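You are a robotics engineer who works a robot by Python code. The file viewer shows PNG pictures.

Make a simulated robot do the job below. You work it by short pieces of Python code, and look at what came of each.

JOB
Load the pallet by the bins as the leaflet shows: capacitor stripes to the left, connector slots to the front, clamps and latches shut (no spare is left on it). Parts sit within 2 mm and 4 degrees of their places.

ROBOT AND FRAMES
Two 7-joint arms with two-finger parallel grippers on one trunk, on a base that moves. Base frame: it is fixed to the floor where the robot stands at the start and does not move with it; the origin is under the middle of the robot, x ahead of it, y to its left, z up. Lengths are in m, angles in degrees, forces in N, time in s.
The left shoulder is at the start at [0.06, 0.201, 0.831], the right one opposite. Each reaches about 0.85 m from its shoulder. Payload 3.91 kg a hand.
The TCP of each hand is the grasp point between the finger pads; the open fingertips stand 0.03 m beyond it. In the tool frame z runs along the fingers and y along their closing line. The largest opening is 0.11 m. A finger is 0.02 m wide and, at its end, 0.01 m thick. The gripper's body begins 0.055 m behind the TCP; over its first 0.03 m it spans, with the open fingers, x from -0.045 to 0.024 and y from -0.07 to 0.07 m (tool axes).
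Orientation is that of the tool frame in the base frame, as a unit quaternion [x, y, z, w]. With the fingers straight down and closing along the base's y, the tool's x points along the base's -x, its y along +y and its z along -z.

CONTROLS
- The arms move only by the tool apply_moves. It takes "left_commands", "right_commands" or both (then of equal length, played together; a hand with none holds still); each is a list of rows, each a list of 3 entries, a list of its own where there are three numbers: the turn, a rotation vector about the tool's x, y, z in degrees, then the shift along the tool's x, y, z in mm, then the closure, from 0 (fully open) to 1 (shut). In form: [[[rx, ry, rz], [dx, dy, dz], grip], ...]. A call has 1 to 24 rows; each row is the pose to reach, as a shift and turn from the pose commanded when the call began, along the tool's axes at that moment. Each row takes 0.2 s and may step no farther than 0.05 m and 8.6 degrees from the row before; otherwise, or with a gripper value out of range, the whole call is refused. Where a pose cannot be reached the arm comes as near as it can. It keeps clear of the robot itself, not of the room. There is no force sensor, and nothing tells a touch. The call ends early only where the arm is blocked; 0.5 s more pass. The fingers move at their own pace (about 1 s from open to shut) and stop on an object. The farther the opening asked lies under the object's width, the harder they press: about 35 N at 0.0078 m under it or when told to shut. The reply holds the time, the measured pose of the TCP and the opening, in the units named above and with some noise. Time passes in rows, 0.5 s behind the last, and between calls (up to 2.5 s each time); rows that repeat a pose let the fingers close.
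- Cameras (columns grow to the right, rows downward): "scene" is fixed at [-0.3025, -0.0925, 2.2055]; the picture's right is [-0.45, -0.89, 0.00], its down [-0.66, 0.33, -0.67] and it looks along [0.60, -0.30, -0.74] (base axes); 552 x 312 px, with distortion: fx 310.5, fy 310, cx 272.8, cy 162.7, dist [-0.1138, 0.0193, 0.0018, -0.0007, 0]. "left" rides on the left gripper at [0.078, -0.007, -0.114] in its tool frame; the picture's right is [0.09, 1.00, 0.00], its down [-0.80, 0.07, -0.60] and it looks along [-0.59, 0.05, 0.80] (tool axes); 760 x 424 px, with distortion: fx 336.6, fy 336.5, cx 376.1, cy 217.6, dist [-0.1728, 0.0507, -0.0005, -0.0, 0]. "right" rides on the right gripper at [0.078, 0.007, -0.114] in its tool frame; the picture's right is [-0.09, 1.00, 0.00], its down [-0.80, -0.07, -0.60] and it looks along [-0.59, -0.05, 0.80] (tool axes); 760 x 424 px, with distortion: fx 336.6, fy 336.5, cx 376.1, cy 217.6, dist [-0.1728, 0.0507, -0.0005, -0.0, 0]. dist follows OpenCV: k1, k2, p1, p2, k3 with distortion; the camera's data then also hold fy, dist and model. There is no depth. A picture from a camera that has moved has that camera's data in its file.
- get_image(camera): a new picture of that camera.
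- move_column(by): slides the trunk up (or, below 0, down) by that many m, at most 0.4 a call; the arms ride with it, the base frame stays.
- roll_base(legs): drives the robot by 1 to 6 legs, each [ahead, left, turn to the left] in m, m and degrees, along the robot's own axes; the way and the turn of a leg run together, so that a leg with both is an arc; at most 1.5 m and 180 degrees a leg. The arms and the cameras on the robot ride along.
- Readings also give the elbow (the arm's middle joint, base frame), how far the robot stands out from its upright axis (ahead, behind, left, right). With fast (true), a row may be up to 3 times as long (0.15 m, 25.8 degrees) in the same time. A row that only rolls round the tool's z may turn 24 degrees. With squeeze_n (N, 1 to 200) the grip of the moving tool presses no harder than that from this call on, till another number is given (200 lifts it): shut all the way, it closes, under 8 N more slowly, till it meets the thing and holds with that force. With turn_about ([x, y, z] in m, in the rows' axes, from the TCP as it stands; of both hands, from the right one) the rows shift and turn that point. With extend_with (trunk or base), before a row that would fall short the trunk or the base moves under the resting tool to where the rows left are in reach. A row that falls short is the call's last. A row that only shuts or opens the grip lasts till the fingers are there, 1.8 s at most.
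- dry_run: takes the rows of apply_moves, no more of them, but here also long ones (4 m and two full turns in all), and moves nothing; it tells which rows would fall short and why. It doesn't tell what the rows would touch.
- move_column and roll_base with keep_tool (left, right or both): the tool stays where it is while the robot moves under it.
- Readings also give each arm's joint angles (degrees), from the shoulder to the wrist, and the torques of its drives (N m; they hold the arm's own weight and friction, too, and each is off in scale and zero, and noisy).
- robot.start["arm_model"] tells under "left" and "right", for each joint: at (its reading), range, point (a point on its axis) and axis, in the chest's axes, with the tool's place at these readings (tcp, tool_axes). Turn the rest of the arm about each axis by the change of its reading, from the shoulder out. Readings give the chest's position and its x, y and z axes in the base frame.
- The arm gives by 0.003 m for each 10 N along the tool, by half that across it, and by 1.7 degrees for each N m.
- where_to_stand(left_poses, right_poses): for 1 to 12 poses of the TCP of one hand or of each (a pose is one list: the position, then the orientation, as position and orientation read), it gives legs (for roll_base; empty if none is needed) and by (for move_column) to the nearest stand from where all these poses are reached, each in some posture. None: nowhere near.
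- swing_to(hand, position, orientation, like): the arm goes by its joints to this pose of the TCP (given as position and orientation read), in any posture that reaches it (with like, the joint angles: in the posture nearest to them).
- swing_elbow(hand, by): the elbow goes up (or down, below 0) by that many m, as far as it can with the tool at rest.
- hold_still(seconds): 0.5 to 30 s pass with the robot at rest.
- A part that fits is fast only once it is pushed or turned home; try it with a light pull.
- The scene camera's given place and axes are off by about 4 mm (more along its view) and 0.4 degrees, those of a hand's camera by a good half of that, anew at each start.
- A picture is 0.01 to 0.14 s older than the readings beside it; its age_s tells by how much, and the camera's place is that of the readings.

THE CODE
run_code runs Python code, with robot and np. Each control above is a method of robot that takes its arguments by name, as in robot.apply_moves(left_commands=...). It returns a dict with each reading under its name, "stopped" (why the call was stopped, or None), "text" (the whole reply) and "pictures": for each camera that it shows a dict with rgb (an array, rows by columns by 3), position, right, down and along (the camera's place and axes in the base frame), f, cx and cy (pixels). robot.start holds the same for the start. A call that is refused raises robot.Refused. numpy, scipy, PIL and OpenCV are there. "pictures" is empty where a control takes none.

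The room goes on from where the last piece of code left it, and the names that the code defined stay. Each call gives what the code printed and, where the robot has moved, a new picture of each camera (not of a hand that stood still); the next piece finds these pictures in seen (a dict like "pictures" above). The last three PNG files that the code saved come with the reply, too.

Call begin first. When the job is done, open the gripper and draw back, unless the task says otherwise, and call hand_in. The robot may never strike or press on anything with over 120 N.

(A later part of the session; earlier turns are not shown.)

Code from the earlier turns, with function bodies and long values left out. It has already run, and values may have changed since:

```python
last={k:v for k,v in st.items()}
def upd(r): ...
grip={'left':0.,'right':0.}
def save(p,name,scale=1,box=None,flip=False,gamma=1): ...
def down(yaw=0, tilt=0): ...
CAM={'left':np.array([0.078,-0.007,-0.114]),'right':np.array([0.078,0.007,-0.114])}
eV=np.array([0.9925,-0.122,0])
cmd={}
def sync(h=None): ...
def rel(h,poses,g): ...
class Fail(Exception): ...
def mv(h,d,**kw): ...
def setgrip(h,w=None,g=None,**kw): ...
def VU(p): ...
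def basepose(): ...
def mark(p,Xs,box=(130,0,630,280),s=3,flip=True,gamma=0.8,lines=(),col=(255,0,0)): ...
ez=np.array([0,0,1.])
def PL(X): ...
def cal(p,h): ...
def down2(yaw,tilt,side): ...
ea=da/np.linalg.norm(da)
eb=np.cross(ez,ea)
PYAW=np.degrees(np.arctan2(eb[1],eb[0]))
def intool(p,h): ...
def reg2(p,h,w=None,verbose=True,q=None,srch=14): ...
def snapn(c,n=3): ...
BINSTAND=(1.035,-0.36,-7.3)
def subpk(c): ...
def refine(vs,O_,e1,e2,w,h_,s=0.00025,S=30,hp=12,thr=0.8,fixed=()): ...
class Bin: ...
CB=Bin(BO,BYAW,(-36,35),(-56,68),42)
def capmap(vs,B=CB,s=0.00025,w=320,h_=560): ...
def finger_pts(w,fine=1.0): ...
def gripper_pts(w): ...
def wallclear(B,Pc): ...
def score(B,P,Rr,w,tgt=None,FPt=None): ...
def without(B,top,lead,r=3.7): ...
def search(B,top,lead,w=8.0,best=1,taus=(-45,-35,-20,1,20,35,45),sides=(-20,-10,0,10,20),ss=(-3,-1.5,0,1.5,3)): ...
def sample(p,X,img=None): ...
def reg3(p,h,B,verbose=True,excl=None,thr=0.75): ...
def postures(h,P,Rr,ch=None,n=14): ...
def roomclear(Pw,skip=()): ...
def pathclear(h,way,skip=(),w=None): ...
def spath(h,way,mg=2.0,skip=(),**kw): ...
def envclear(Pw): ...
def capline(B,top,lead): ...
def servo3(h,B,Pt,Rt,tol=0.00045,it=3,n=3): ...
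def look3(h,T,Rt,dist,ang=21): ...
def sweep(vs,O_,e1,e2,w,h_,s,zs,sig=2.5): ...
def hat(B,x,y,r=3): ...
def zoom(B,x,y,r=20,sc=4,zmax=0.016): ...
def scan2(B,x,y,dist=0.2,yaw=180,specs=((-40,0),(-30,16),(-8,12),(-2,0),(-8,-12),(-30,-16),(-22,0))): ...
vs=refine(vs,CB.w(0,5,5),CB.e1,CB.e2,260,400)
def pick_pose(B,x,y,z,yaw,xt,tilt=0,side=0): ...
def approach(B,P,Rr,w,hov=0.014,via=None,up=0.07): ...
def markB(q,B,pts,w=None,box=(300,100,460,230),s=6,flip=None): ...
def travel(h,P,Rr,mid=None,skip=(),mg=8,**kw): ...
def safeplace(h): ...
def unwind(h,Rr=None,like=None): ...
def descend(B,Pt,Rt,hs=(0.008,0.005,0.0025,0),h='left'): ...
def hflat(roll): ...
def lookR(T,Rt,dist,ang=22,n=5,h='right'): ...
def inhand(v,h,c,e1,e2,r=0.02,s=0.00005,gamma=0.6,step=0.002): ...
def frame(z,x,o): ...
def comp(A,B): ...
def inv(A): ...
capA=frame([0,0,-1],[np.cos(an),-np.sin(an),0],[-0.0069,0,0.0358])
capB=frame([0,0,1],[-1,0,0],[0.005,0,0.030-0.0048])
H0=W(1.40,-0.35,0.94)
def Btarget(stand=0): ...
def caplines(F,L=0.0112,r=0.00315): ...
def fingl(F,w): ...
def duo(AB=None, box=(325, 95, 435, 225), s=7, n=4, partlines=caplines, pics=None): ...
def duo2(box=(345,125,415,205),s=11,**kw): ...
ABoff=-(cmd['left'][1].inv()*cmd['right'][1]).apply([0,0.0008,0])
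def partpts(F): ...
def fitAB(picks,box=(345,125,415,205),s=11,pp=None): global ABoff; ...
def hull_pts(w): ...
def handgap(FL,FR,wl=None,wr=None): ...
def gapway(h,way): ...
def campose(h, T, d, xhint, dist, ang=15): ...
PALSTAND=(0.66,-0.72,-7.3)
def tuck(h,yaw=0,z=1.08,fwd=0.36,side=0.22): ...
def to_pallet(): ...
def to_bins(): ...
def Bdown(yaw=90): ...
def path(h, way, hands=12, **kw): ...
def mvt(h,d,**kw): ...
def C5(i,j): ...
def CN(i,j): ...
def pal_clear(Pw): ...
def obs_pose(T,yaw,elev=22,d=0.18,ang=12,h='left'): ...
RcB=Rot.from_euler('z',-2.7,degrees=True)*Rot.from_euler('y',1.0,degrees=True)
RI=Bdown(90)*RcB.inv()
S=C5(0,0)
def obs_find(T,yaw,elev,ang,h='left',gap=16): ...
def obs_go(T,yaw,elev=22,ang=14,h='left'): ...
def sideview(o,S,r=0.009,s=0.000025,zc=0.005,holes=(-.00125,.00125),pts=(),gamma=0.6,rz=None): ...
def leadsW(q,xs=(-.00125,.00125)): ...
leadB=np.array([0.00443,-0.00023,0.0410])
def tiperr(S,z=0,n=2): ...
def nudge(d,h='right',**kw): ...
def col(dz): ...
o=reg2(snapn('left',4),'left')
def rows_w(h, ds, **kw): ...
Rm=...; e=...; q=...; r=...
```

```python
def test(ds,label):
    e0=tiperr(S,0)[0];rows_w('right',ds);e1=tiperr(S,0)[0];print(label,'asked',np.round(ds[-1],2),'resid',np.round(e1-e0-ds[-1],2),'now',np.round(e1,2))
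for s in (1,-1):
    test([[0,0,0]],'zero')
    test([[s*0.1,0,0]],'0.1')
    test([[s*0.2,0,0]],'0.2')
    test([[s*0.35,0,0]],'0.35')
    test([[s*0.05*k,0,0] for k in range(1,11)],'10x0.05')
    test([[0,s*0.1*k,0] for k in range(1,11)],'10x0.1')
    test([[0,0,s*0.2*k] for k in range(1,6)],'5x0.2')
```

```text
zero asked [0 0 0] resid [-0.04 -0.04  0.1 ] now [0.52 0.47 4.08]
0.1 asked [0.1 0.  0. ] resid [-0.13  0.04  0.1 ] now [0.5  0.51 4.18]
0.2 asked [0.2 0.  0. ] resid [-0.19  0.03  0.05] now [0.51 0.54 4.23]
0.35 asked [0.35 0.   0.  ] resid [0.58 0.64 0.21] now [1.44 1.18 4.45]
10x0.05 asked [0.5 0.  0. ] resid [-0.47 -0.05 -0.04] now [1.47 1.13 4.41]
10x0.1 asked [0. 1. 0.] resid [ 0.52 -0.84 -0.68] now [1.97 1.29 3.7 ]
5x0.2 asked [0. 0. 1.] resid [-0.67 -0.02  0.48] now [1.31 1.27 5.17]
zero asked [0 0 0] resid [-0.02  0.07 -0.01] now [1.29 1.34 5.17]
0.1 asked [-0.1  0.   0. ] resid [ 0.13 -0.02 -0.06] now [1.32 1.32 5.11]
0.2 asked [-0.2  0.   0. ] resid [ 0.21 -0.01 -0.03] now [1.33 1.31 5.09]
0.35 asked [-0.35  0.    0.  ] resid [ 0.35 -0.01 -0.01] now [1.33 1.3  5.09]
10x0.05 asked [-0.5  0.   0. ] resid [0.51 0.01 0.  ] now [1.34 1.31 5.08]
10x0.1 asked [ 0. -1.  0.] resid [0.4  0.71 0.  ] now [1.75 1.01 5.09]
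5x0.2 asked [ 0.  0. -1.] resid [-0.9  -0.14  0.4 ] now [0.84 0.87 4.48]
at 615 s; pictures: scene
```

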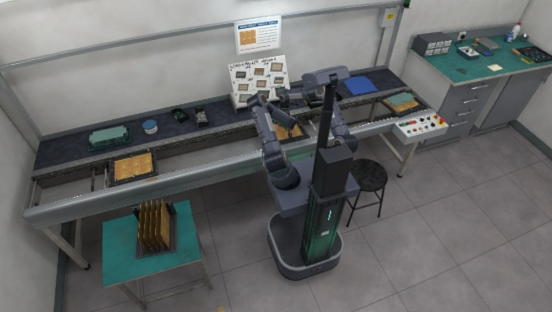

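```python
def cerr(S,h='right'):
    p0,r0=cmd[h];return (PL(p0+r0.apply(leadB))-PL(S))*1e3
BIAS=[np.array([0.95,0.55,4.5])-cerr(S)]*4
def aim(S,d,via=(),h='right'):
    # put the lead tips (mean) at offset d mm from S
    b=np.mean(BIAS[-12:],0);c=cerr(S)
    rows_w(h,[np.array(v,float)-b-c for v in list(via)+[d]])
def meas(S,free=False):
    e,Rm,q=tiperr(S,0)
    if free: BIAS.append(e-cerr(S))
    return e,Rm,q
for k in range(4):
    aim(S,[0,0,1.3],via=[[0,0,4]]);e,Rm,q=meas(S,True);print(np.round(e,2))
    if np.hypot(*e[:2])<0.35: break
aim(S,[0,0,-1.2]);e,Rm,q=meas(S);print('down',np.round(e,2),np.round((Rm*RI.inv()).as_rotvec(degrees=True),2))
o=reg2(snapn('left',4),'left')
save(sideview(o,S,pts=leadsW(q)),'a.png')
```

```text
[-0.67  1.19  1.39]
[-0.43 -0.42  1.07]
[ 0.27 -0.12  0.94]
down [-0.08 -0.13 -1.96] [ 0.12 -0.14  0.14]
reg2 left 102 [ 0.7  1.2  0.3  0.   0.5 -1.3] 0.15
at 617 s; pictures: scene, right, a.png
```

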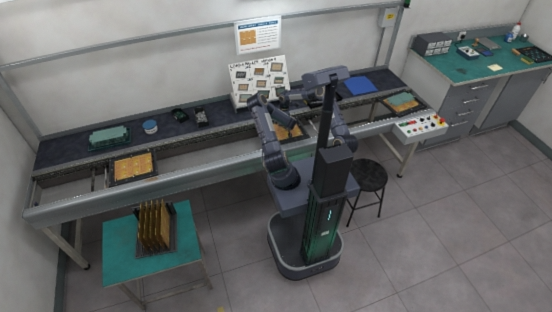

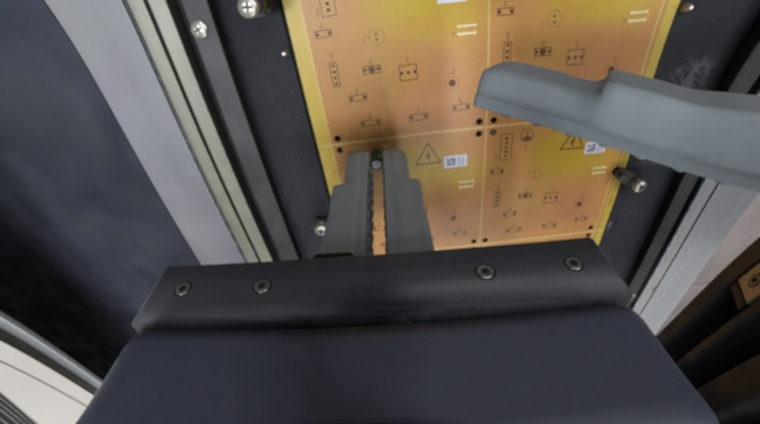

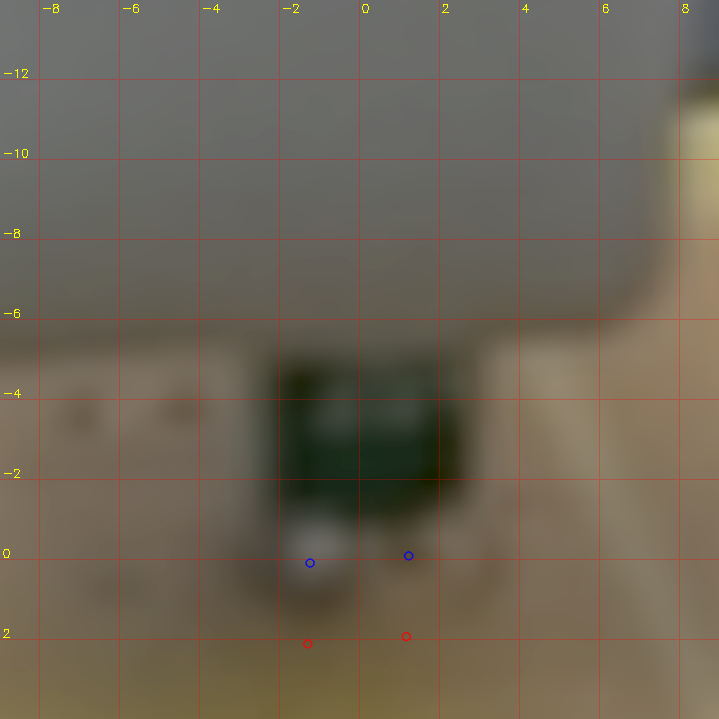

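```python
aim(S,[0,0,-3.4]);e,Rm,q=meas(S);print('down',np.round(e,2),np.round((Rm*RI.inv()).as_rotvec(degrees=True),2))
o=reg2(snapn('left',4),'left');A1=sideview(o,S,pts=leadsW(q),s=0.00004)
aim(S,[0,0,-5.2]);e,Rm,q=meas(S);print('down',np.round(e,2),np.round((Rm*RI.inv()).as_rotvec(degrees=True),2))
o=reg2(snapn('left',4),'left');A2=sideview(o,S,pts=leadsW(q),s=0.00004)
save(np.hstack([A1,A2]),'a.png')
```

```text
down [-0.21 -0.08 -3.72] [ 0.11 -0.18  0.13]
reg2 left 103 [ 0.7  1.2  0.3 -0.   0.5 -1.4] 0.16
down [ 0.01 -0.13 -3.75] [ 0.05 -0.18  0.1 ]
reg2 left 103 [ 0.8  1.2  0.3  0.1  0.  -1.2] 0.18
at 619 s; pictures: scene, a.png
```

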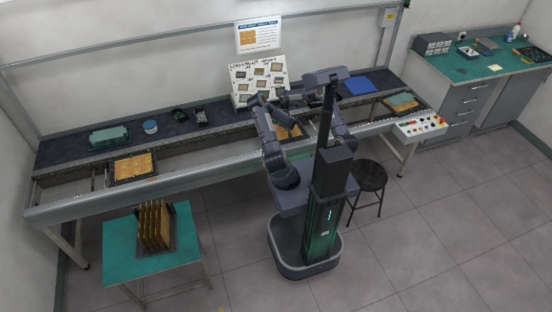

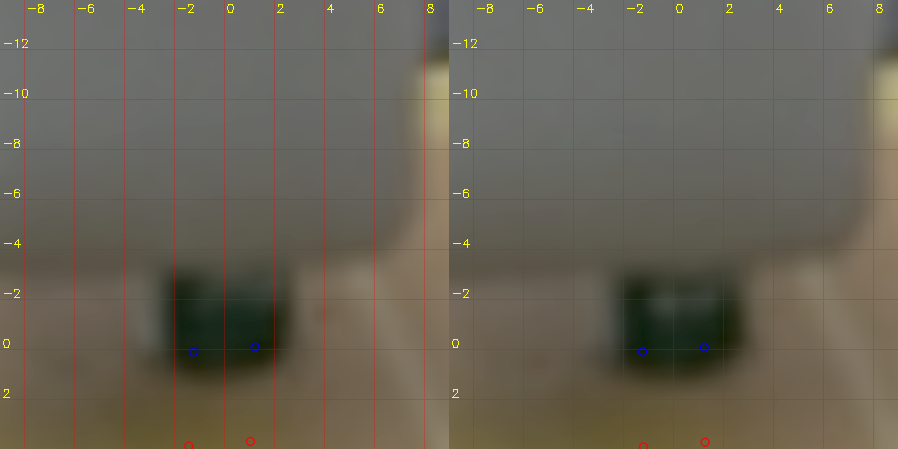

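```python
aim(S,[0,0,-6.5]);e,Rm,q=meas(S);print('press',np.round(e,2),np.round((Rm*RI.inv()).as_rotvec(degrees=True),2))
aim(S,[0,0,-2.6]);e,Rm,q=meas(S);print('pull',np.round(e,2),np.round((Rm*RI.inv()).as_rotvec(degrees=True),2))
o=reg2(snapn('left',4),'left');A1=sideview(o,S,pts=leadsW(q),s=0.00004)
save(np.hstack([A2,A1]),'a.png')
```

```text
press [-0.   -0.12 -3.78] [ 0.05 -0.17  0.1 ]
pull [ 0.22 -0.09 -3.03] [ 0.1  -0.12  0.14]
reg2 left 102 [ 1.1  1.2  0.2  0.   0.  -1.3] 0.14
at 620 s; pictures: scene, a.png
```

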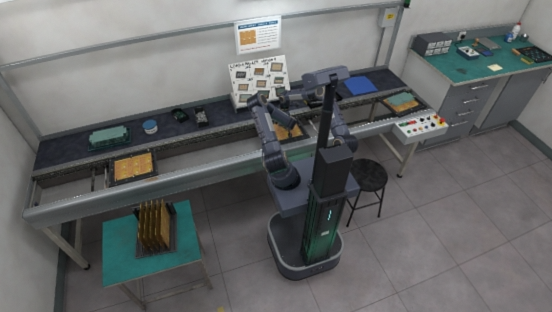

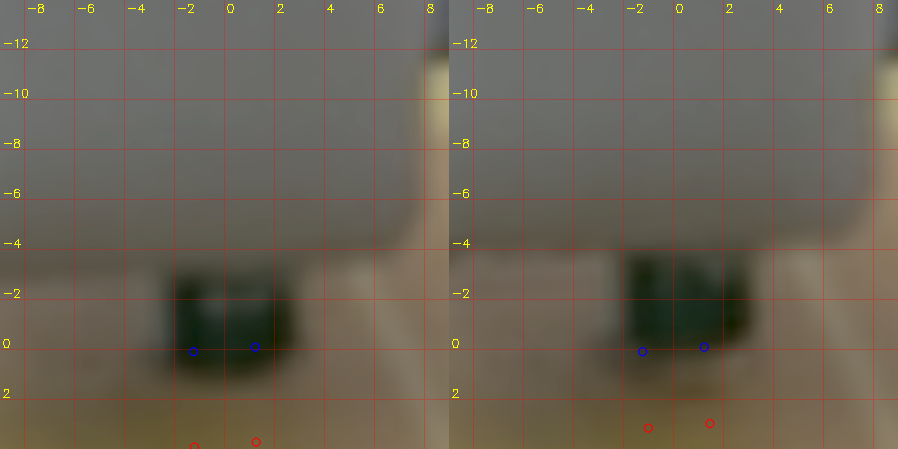

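```python
aim(S,[0,0,-4.8]);e,Rm,q=meas(S);print('seat',np.round(e,2))
print(setgrip('right',w=0.013))
aim(S,[0,0,25],via=[[0,0,0],[0,0,10]])
o=reg2(snapn('left',4),'left');A1=sideview(o,S,s=0.00004)
e,Rm,q=meas(S)
save(np.hstack([A2,A1]),'a.png');save(q,'b.png',3,(300,80,480,220))
```

```text
seat [-0.29 -0.06 -3.86]
0.0129
reg2 left 102 [ 1.1  1.2  0.3  0.1  0.2 -1.3] 0.17
at 622 s; pictures: scene, right, a.png, b.png
```

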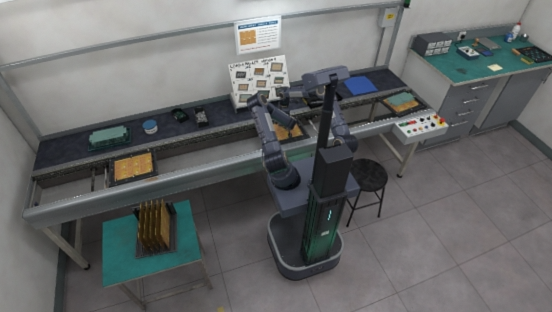

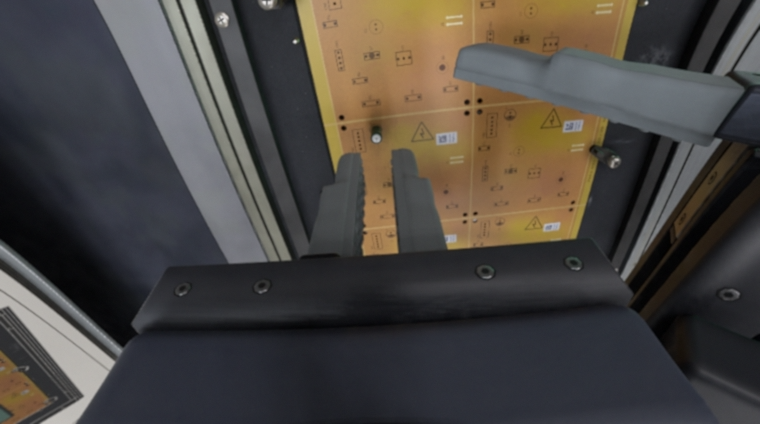

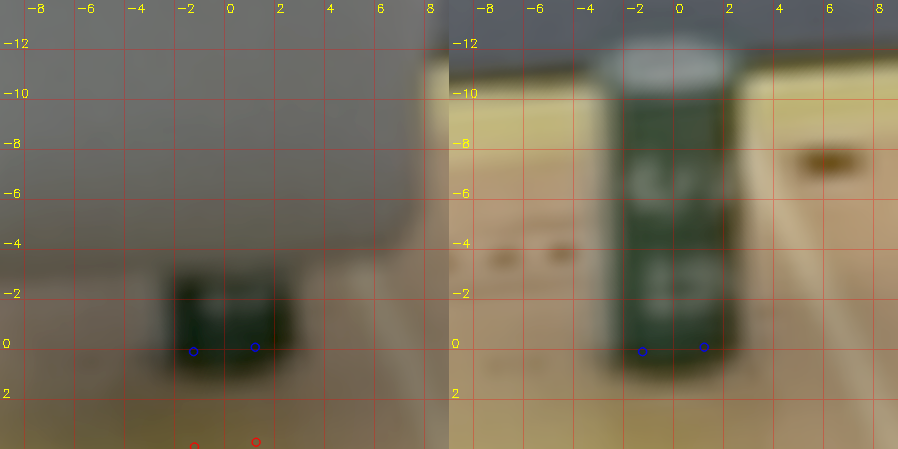

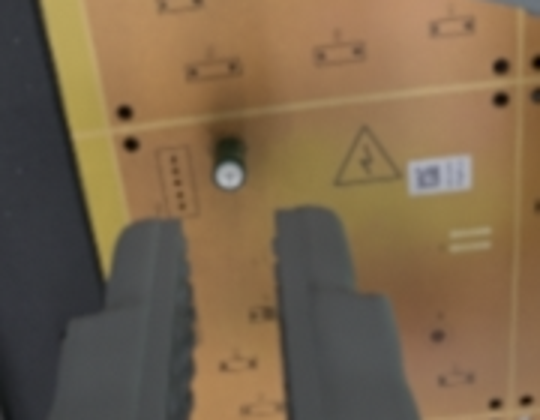

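```python
print(PALSTAND,BINSTAND,H0,VU(H0))
```

```text
(0.66, -0.72, -7.3) (1.035, -0.36, -7.3) [ 1.3468 -0.5182  0.94  ] [ 1.3999 -0.35    0.94  ]
at 622 s; pictures: none, as the robot has not moved
```

```python
print(capA,capB,RcB.as_matrix())
```

```text
(array([-0.0069,  0.    ,  0.0358]), Rotation.from_matrix(array([[ 0.7314, -0.682 ,  0.    ],
                            [-0.682 , -0.7314,  0.    ],
                            [ 0.    , -0.    , -1.    ]]))) (array([0.005 , 0.    , 0.0252]), Rotation.from_matrix(array([[-1.,  0.,  0.],
                            [ 0., -1.,  0.],
                            [ 0.,  0.,  1.]]))) [[ 0.9987  0.0471  0.0174]
 [-0.0471  0.9989 -0.0008]
 [-0.0175  0.      0.9998]]
at 622 s; pictures: none, as the robot has not moved
```

```python
PLACED={('C',0,0):1}
CAP1=dict(leadB=leadB.copy(),RcB=RcB,ABoff=ABoff.copy(),bias=np.mean(BIAS,0))
print(ABoff,CAP1['bias'])
def leave_pallet():
    P,Rr=cmd['left'];spath('left',[(P-Rr.apply([0,0,0.06])+[0,0,0.03],Rr)])
    mv('right',[0,0,0.08])
    tuck('left');tuck('right')
leave_pallet()
to_bins()
print(basepose(),VU(basepose()[0]),last['chest position'],last['left_joint angles'],last['right_joint angles'])
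```

```text
[-0.0017 -0.0015 -0.0016] [-1.0367  0.7764  1.3356]
(array([ 0.987, -0.482,  0.   ]), -7.8) [ 1.0384 -0.358   0.    ] [0.9833, -0.4843, 1.1345] [2.5, 0.5, 17.0, 102.7, -19.6, 82.5, 18.3] [-14.5, 1.0, 0.5, 102.2, -19.6, 82.7, 18.2]
at 646 s; pictures: scene, right, left
```

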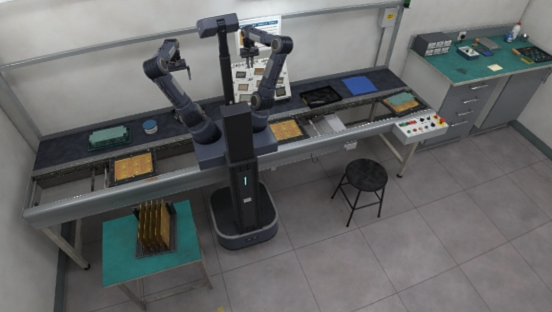

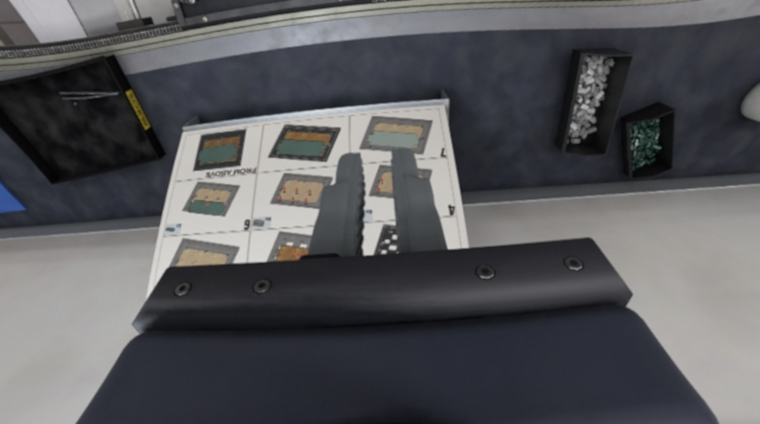

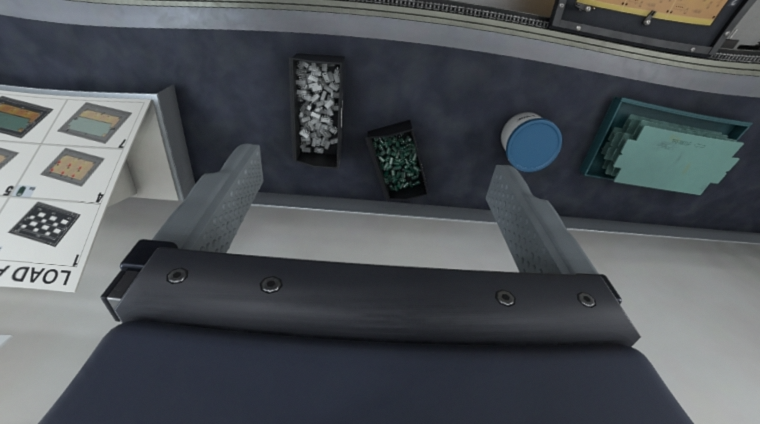

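```python
print({k:v for k,v in CB.__dict__.items() if not(hasattr(v,'size') and v.size>10)})
setgrip('left',w=0.0095)
print('ok')
```

```text
{'O': array([ 1.5706, -0.279 ,  0.768 ]), 'yaw': 14.2, 'l': array([0.9694, 0.2453, 0.    ]), 'e1': array([ 0.2453, -0.9694, -0.    ]), 'e2': array([-0.9694, -0.2453, -0.    ]), 'lx': (-34, 35), 'ly': (-56, 69), 'top': 42, 's': 0.25}
ok
at 652 s; pictures: scene, left
```

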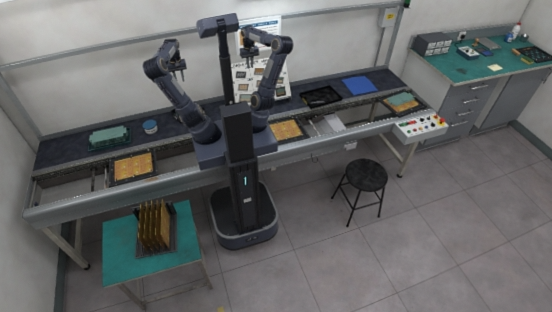

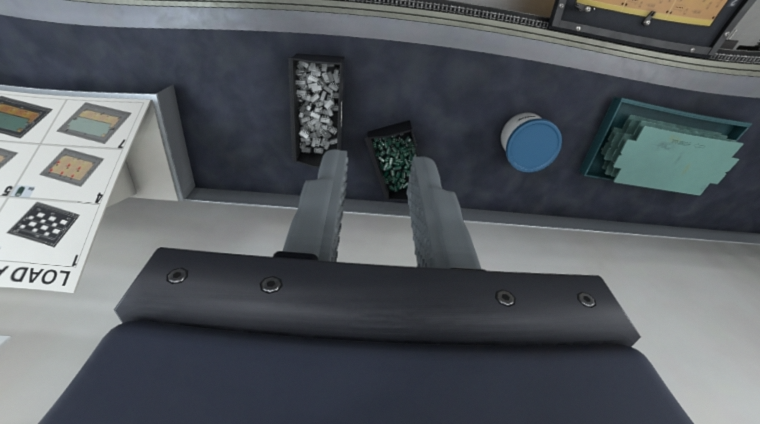

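```python
print(last['left_width'])
setgrip('left',w=0.11);setgrip('left',w=0.11)
def look_start(B,x,y,yaw=180,t=-40,dist=0.2,ang=21):
    Rt=down2(B.yaw+yaw,t,0);d=Rt.apply([-np.sin(np.radians(ang)),0,np.cos(np.radians(ang))]);P=B.w(x,y,5)-dist*d-Rt.apply(CAM['left'])
    travel('left',P,Rt,mid=[*(P[:2]*0.5+cmd['left'][0][:2]*0.5),1.02])
look_start(CB,0,0)
vs=scan2(CB,0,-5)
q=reg3(vs[0],'left',CB)
vs2=refine(vs,CB.O+0.006*ez,CB.e1,CB.e2,280,500)
Hold=(CB.H.copy(),CB.Or.copy(),CB.Z.copy())
capmap(vs2)
save(zoom(CB,0,-25,r=38,sc=2.5),'a.png');save(zoom(CB,0,32,r=38,sc=2.5),'b.png')
print(last['left_joint angles'])
```

```text
0.029
Traceback (most recent call last):
  File "code111", line 6, in <module>
    look_start(CB,0,0)
    ~~~~~~~~~~^^^^^^^^
  File "code111", line 5, in look_start
    travel('left',P,Rt,mid=[*(P[:2]*0.5+cmd['left'][0][:2]*0.5),1.02])
    ~~~~~~^^^^^^^^^^^^^^^^^^^^^^^^^^^^^^^^^^^^^^^^^^^^^^^^^^^^^^^^^^^^
  File "code80", line 15, in travel
    raise Fail(errs)
Fail: ['CB', 'CB', 'CB', 'CB', 'CB', 'CB']
at 654 s; pictures: scene, left
```

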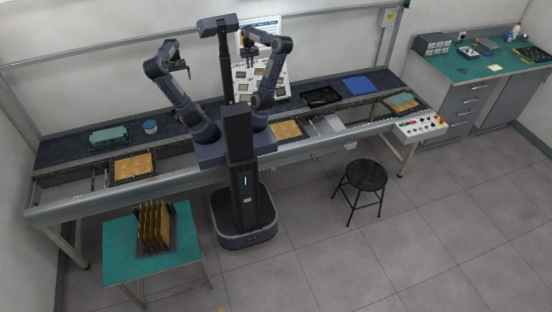

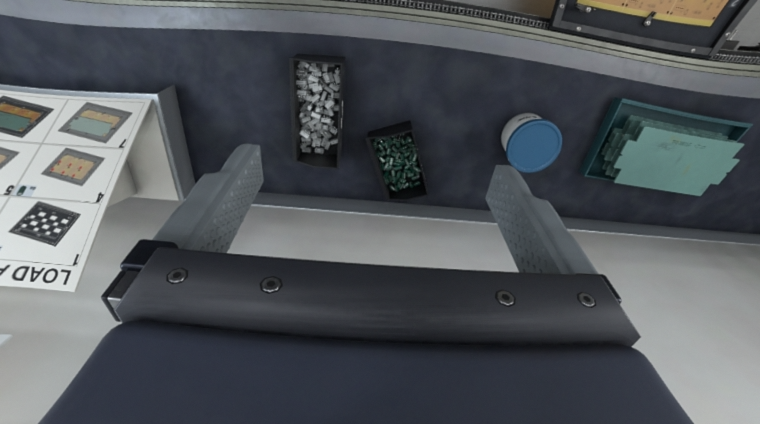

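```python
look_start(CB,0,0,t=-22,dist=0.24)
vs=scan2(CB,0,-5,dist=0.21)
q=reg3(vs[0],'left',CB)
vs2=refine(vs,CB.O+0.006*ez,CB.e1,CB.e2,280,500)
Hold=(CB.H.copy(),CB.Or.copy(),CB.Z.copy())
capmap(vs2)
save(zoom(CB,0,-25,r=38,sc=2.5),'a.png');save(zoom(CB,0,32,r=38,sc=2.5),'b.png')
print(len(vs),last['left_joint angles'])
```

```text
-30 16 too near CB: {'wall': np.float64(55.42050683985455), 'jar': np.float64(121.63444
reg3 155 [ 0.8 -0.7  2.2 -0.8 -2.4 -4.2] 0.4
refine tracks 100 rms 0.22 max shift 1.1
6 [-13.5, 58.3, -31.0, 101.3, -30.8, 2.6, -129.9]
at 670 s; pictures: scene, left, a.png, b.png
```

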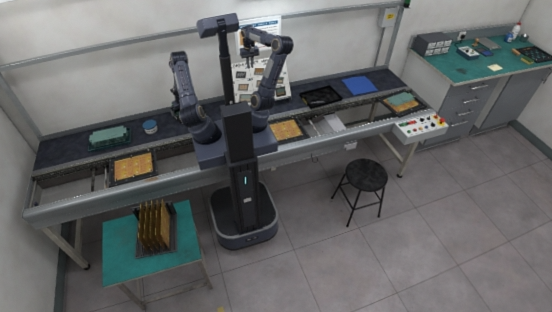

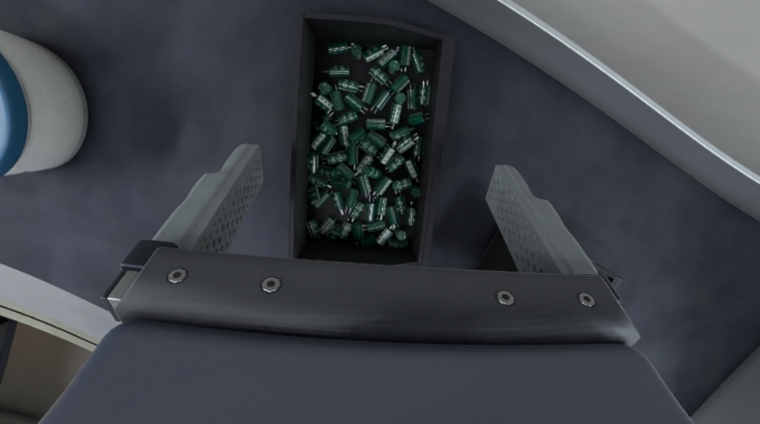

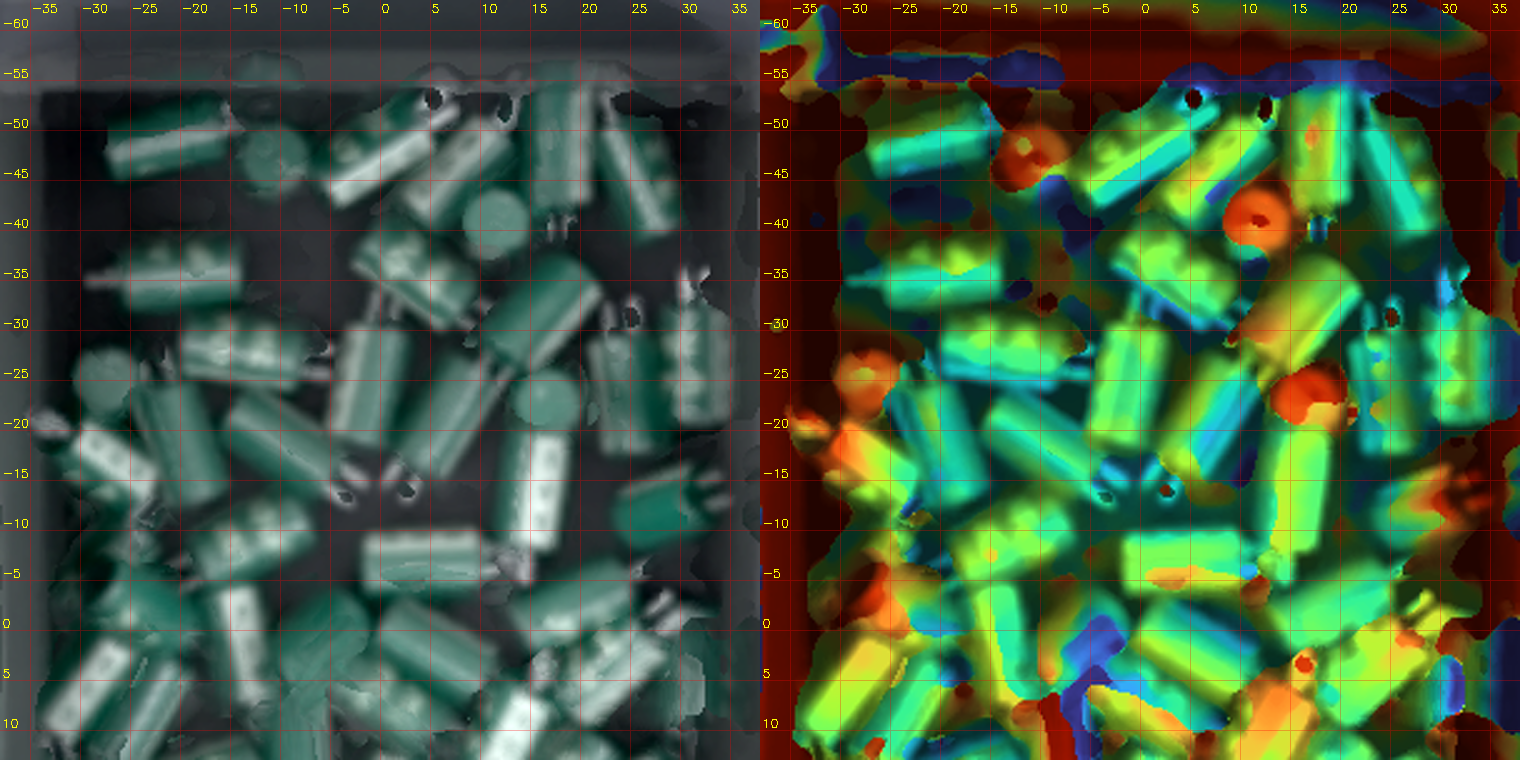

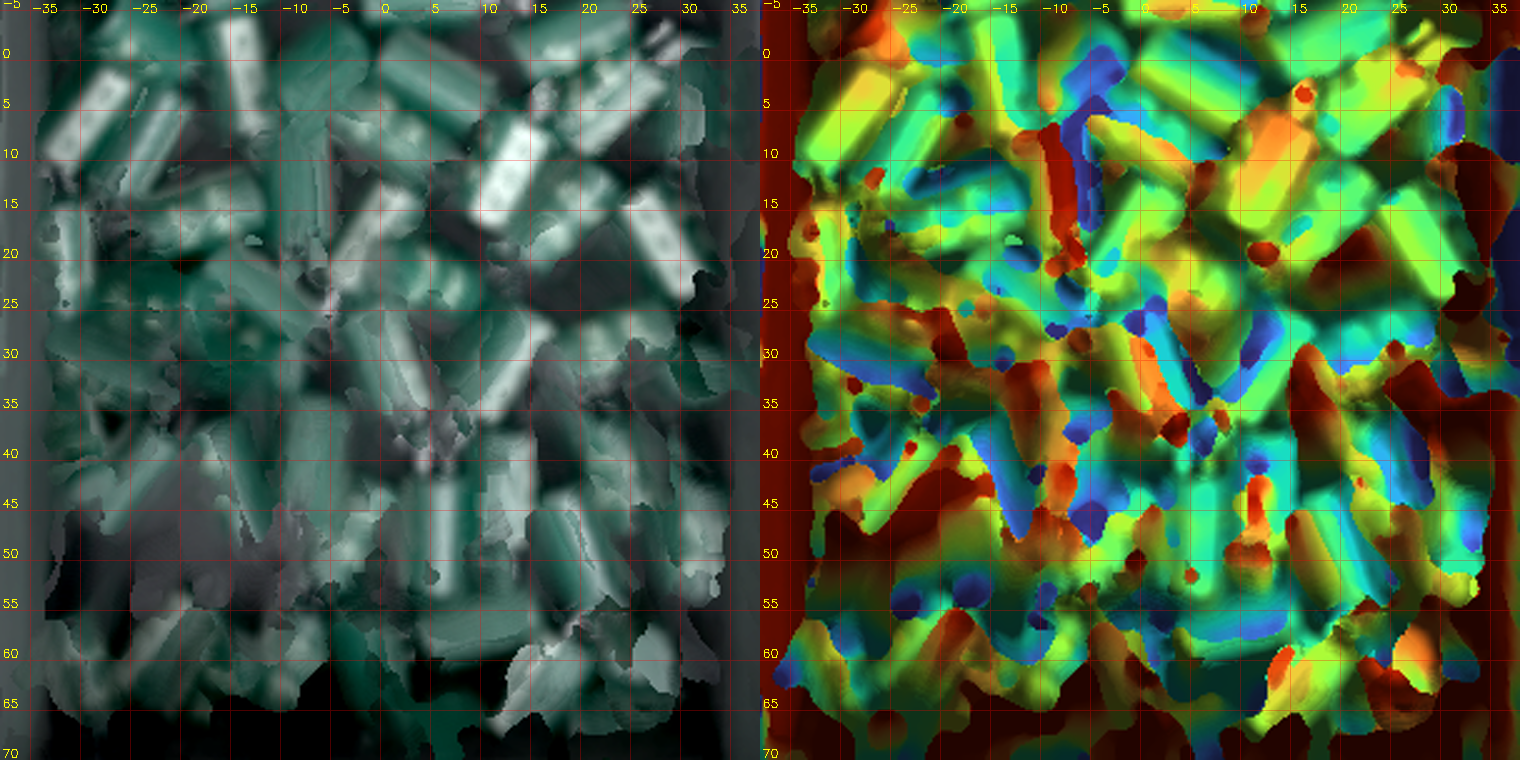

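```python
def hz(B,x,y,r=1.5,H=None):
    H=B.H if H is None else H;hh,ww=H.shape;yy,xx=np.mgrid[:hh,:ww];m=np.hypot((xx-(ww-1)/2)*B.s-x,(yy-(hh-1)/2)*B.s-y)<r;return round(np.median(H[m])*1e3,1)
UP=dict(U2=(-10.5,-47),L1=(11.5,-40.7),U3=(16.7,-23),U4=(-27.5,-25))
for k,p in UP.items(): print(k,hz(CB,*p,2.5),hz(CB,*p,2.5,Hold[0]))
for p in[(-14,-28),(3,-36),(-20,-37),(16,-14),(31,-27),(-13,-10),(-2,-25)]: print(p,hz(CB,*p),hz(CB,*p,H=Hold[0]))
def upsearch(B,x,y,z,w=9.5):
    out=[];G=gripper_pts(w);F=finger_pts(w);hh,ww=B.Z.shape;yy,xx=np.mgrid[:hh,:ww];Z=np.where(np.hypot((xx-(ww-1)/2)*B.s-x,(yy-(hh-1)/2)*B.s-y)<4.2,0,B.Z)
    for yaw in range(-180,180,15):
        for xt in(-6.5,-3,0,3,6.5):
            P,Rr=pick_pose(B,x,y,z,yaw,xt);Pw=P+Rr.apply(G)*1e-3;wc=wallclear(B,B.c(Pw));ec=envclear(Pw)
            if wc>2 and ec>8:
                sc,mx=score(B,P,Rr,w+1.5,Z,F);sc2,mx2=score(B,P-[0,0,0.002],Rr,w,Z,F);out.append((round(sc2+3*sc),round(mx2,1),yaw,xt,round(wc),round(ec)))
    return sorted(out)
for k,p in UP.items(): print(k,upsearch(CB,*p,hz(CB,*p,2.5)-3.2)[:8])
```

```text
U2 12.5 9.7
L1 12.6 7.1
U3 13.4 12.1
U4 11.9 12.0
(-14, -28) 6.6 6.8
(3, -36) 7.2 6.8
(-20, -37) 7.7 7.1
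(16, -14) 7.5 7.6
(31, -27) 7.0 7.1
(-13, -10) 7.4 7.6
(-2, -25) 6.5 7.5
U2 [(6, np.float64(0.6), 0, -6.5, 5, 32)]
L1 [(40, np.float64(1.6), 0, -3, 5, 27), (45, np.float64(2.0), 15, -3, 2, 23), (46, np.float64(1.8), 0, 3, 2, 21), (53, np.float64(1.8), 0, 0, 5, 24), (192, np.float64(4.0), -15, -3, 4, 31), (326, np.float64(6.1), 0, -6.5, 5, 30), (519, np.float64(6.4), -30, -6.5, 3, 34), (584, np.float64(6.3), -15, -6.5, 4, 34)]
U3 [(46, np.float64(2.2), -90, -6.5, 14, 36), (46, np.float64(2.2), -90, -3, 11, 35), (46, np.float64(2.2), 90, 3, 11, 33), (46, np.float64(2.2), 90, 6.5, 14, 35), (47, np.float64(2.2), -90, 0, 8, 34), (47, np.float64(2.2), 90, 0, 8, 32), (49, np.float64(2.3), -75, -3, 7, 35), (49, np.float64(2.3), 105, 3, 7, 12)]
U4 [(319, np.float64(5.0), -90, 6.5, 3, 45), (319, np.float64(5.0), 90, -6.5, 3, 44)]
at 670 s; pictures: none, as the robot has not moved
```

```python
_setgrip=setgrip
def setw(h,w,**kw):
    for i in range(5):
        r=_setgrip(h,w=w,**kw)
        if abs(r-w)<0.0006: break
    return r
def hover(B,x,y,z,yaw,xt,w=0.0095,tilt=0,side=0,hov=0.014):
    P,Rr=pick_pose(B,x,y,z,yaw,xt,tilt,side)
    if np.linalg.norm(cmd['left'][0][:2]-P[:2])>0.02 or (cmd['left'][1].inv()*Rr).magnitude()>0.2:
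        p0=cmd['left'][0];travel('left',P+[0,0,0.09],Rr,mid=[*(0.5*p0[:2]+0.5*P[:2]-0.04*eV[:2]),max(p0[2],0.95)])
    print('w',setw('left',w,squeeze_n=30))
    spath('left',[(P+[0,0,max(hov,0.05)],Rr),(P+[0,0,hov],Rr)],step=0.015,mg=1.0)
    q,e=servo3('left',B,P+[0,0,hov],Rr,it=2,tol=0.0007);return P,Rr,q
Pt,Rt,q=hover(CB,-10.5,-47,9.1,0,-6.5)
t=np.linspace(0,6.28,12)
def ring(x,y,z): return [(x+3.15*np.cos(a),y+3.15*np.sin(a),z) for a in t]
save(markB(q,CB,ring(-10.5,-47,12.4)),'a.png')
```

```text
w 0.0095
  servo3 [ 1.59  0.67 -0.26] 104
  servo3 [-0.89 -0.03  0.27] 99
at 683 s; pictures: scene, left, a.png
```

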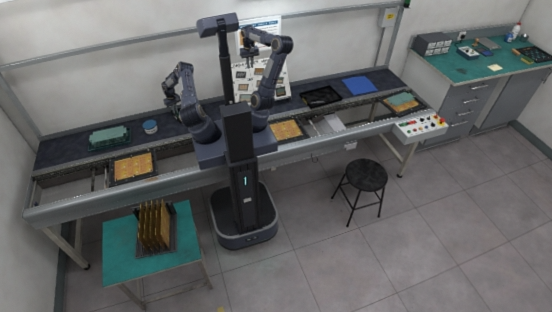

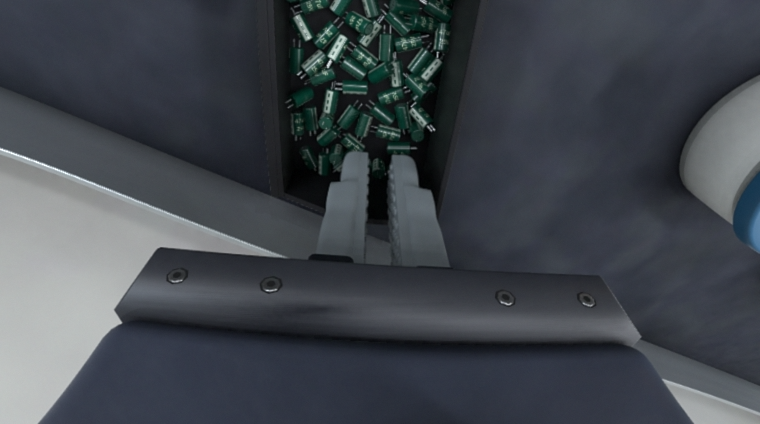

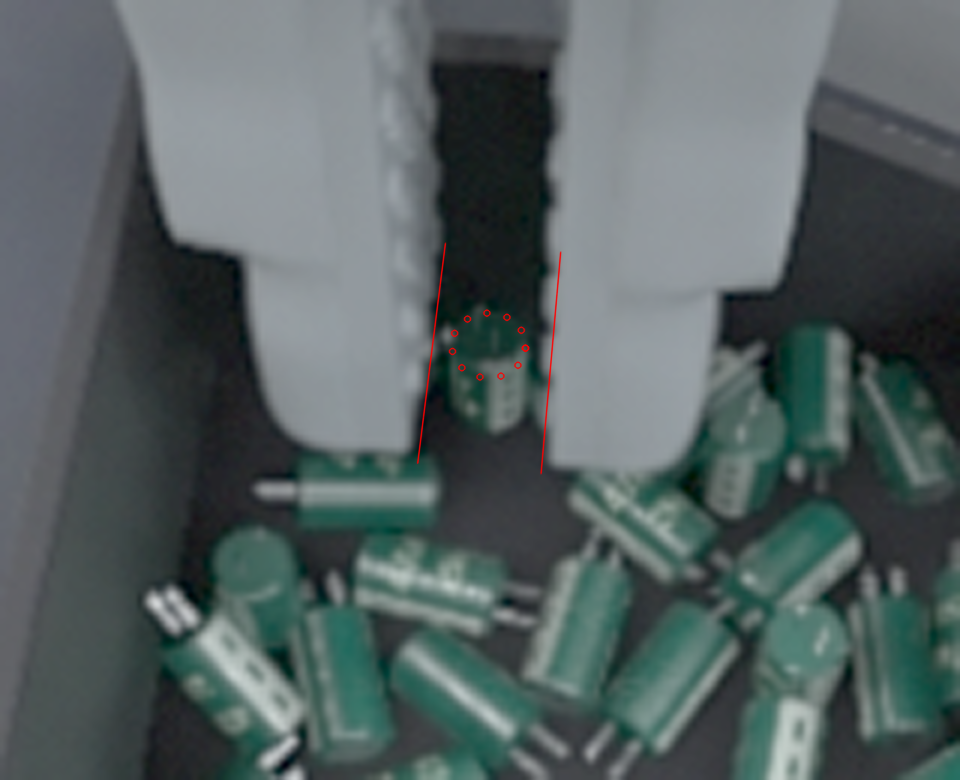

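```python
def down_close(B,Pt,Rt,sq=12,hs=(0.008,0.004,0)):
    q,e=servo3('left',B,Pt+[0,0,0.014],Rt,it=1);z=0.014
    for b in hs:
        mv('left',np.r_[e[:2]*0.5,e[2]*0.5+b-z],step=0.003,free=False);z=b
        q,e=servo3('left',B,Pt+[0,0,b],Rt,it=1)
        if e[2]<-0.0019: print('blocked?');return q,None
    if abs(e[2])>0.0009:
        mv('left',e*[0.5,0.5,0.8],free=False);q,e=servo3('left',B,Pt,Rt,it=1)
    return q,e
def close(h,sq):
    for i in range(3):
        w=_setgrip(h,g=1,squeeze_n=sq)
        if i and abs(w-w0)<0.0003: break
        w0=w
    return w
q,e=down_close(CB,Pt,Rt)
A=markB(q,CB,ring(-10.5,-47,12.4),box=(330,120,430,210))
if e is not None:
    print(close('left',12))
    mv('left',[0,0,0.012],step=0.004,free=False);mv('left',[0,0,0.05],step=0.015)
    p=cal(snapn('left',3),'left');print(p['w'])
    A=np.hstack([A,markB(p,CB,[],box=(330,120,430,210))])
save(A,'a.png')
```

```text
servo3 [-0.89 -0.03  0.26] 99
  servo3 [-0.07 -0.35 -0.23] 95
  servo3 [ 0.41 -0.4   0.04] 91
  servo3 [-0.65  0.   -1.  ] 86
  servo3 [-0.59 -0.03 -0.16] 84
0.0053
0.0053
at 690 s; pictures: scene, left, a.png
```

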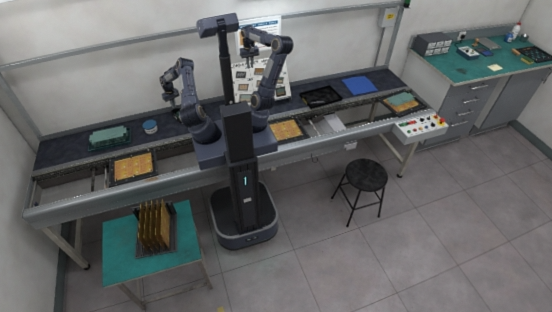

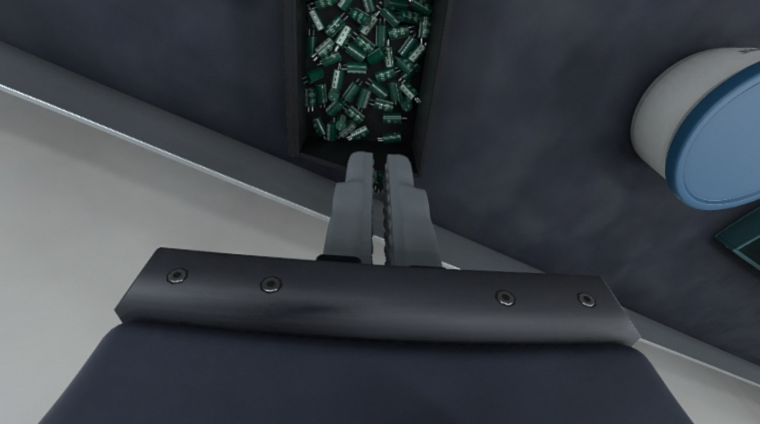

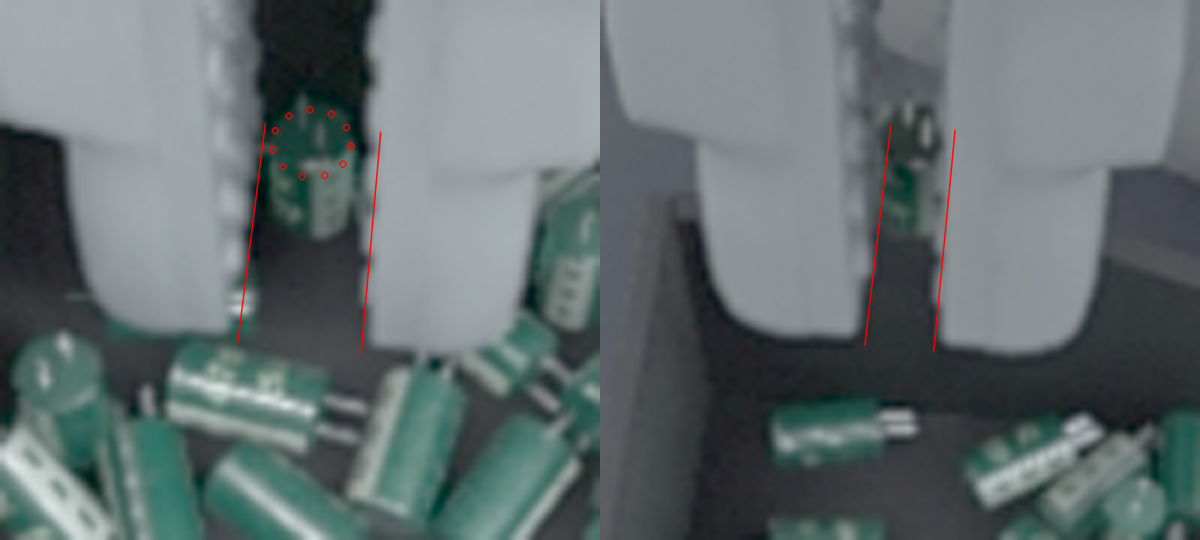

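```python
def present(pt,roll=0):
    Rr=hflat(roll);P=H0-Rr.apply(pt)
    travel('left',P,Rr,mid=[*(P[:2]*0.5+cmd['left'][0][:2]*0.5),0.98])
mv('left',[0,0,0.06])
capA=frame([0,0,-1],[np.cos(np.radians(-38)),np.sin(np.radians(-38)),0],[-0.0065,0,0.0368])
present(capA[0]);print(last['left_joint angles'])
setw('right',0.11,squeeze_n=30)
v=lookR(H0,down(PYAW+90,-15),0.19)
pl=snapn('left',4)
A=inhand(v,'left',[0,0,0.032],[1,0,0],[0,0,1],r=0.016,s=0.00005)
Bq=mark(intool(pl,'left'),[],box=(350,140,414,204),s=10,gamma=0.55,flip=False,lines=caplines(capA))
save(np.hstack([A,Bq]),'a.png');print(last['right_joint angles'],cmd['left'][1].apply([0,1,0]))
```

```text
[11.0, 65.1, -11.8, 113.0, 74.4, 80.6, -90.7]
[-32.0, 50.9, 15.8, 97.2, -39.7, 67.1, -17.9] [ 0.      0.0004 -1.    ]
at 702 s; pictures: scene, right, left, a.png
```

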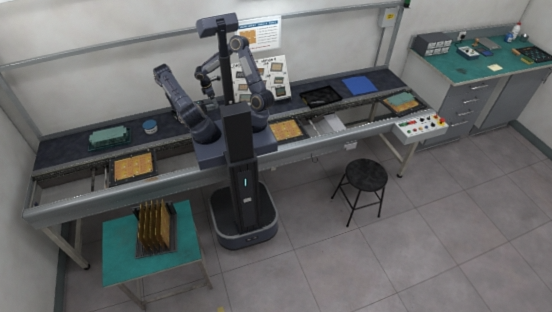

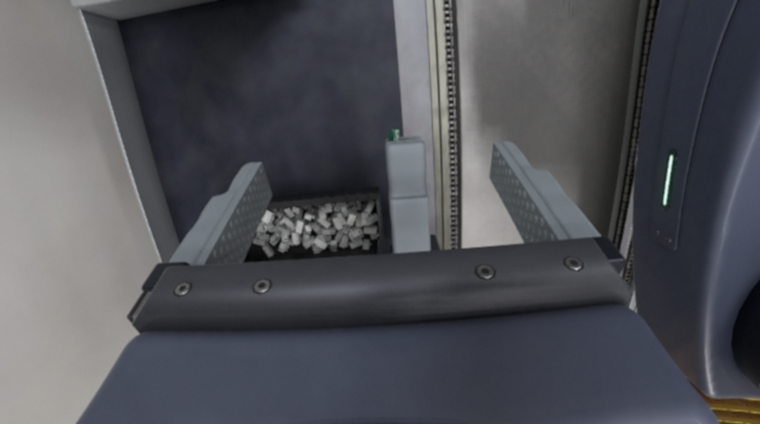

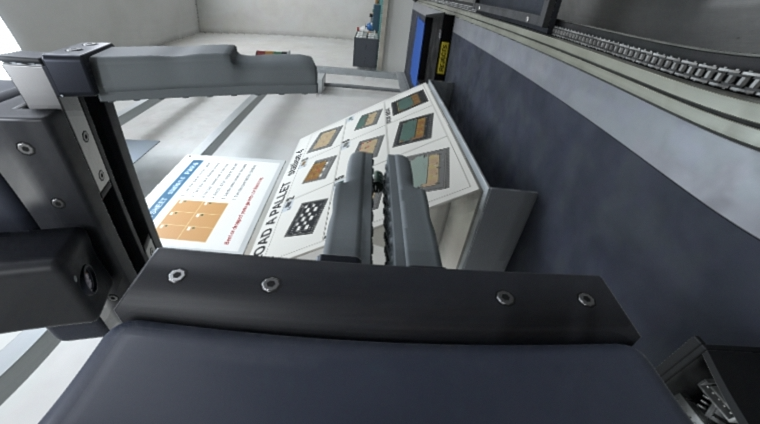

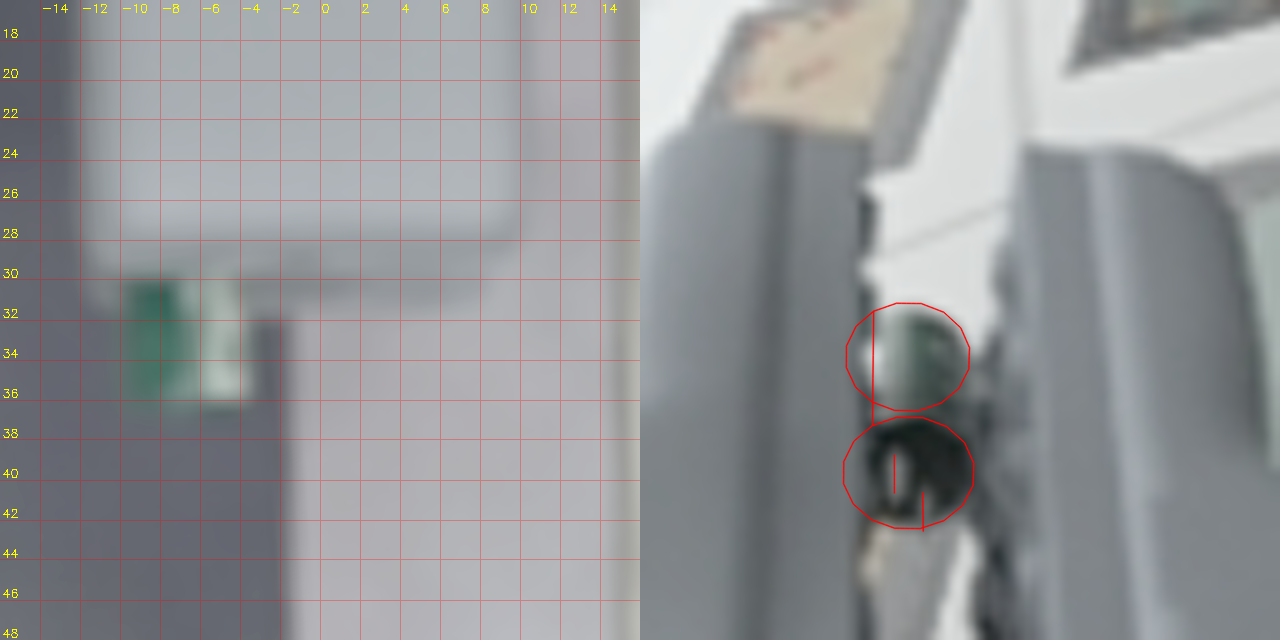

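```python
capA=frame([0,0,-1],[np.cos(np.radians(-38)),np.sin(np.radians(-38)),0],[-0.0063,0,0.0362])
def best_roll(want=None):
    want=-ez if want is None else want
    f=lambda r:(hflat(r)*capA[1]*capB[1].inv()).apply([1,0,0])@want
    return max(range(-179,180),key=f)
def Bgoal(stand=0):
    P,Rr=Btarget(stand);return P-cmd['left'][1].apply(ABoff),Rr
def oppose(roll,stand=0.015,w=0.014):
    P,Rr=cmd['right'];path('right',[(P+0.08*ea+[0,0,0.04],Rr)])
    Rr=hflat(roll);path('left',[(H0-Rr.apply(capA[0]),Rr)]) if abs((cmd['left'][1].inv()*Rr).magnitude())<2.5 else travel('left',H0-Rr.apply(capA[0]),Rr)
    setw('right',w,squeeze_n=30)
    P,Rr=Bgoal(0.07);travel('right',P,Rr,mid=P+0.03*ea+[0,0,0.05])
    path('right',[Bgoal(stand)],hands=5,step=0.015)
r=best_roll();print(r)
oppose(r)
pics=duo2(box=(335,105,425,205),s=8);print(last['left_joint angles'],last['right_joint angles'])
```

```text
-52
[7.6, 64.5, -15.3, 113.3, 76.0, 84.1, -38.6] [62.6, 87.4, 52.2, 113.8, 2.4, 34.4, -124.0]
at 715 s; pictures: scene, right, left, a.png
```

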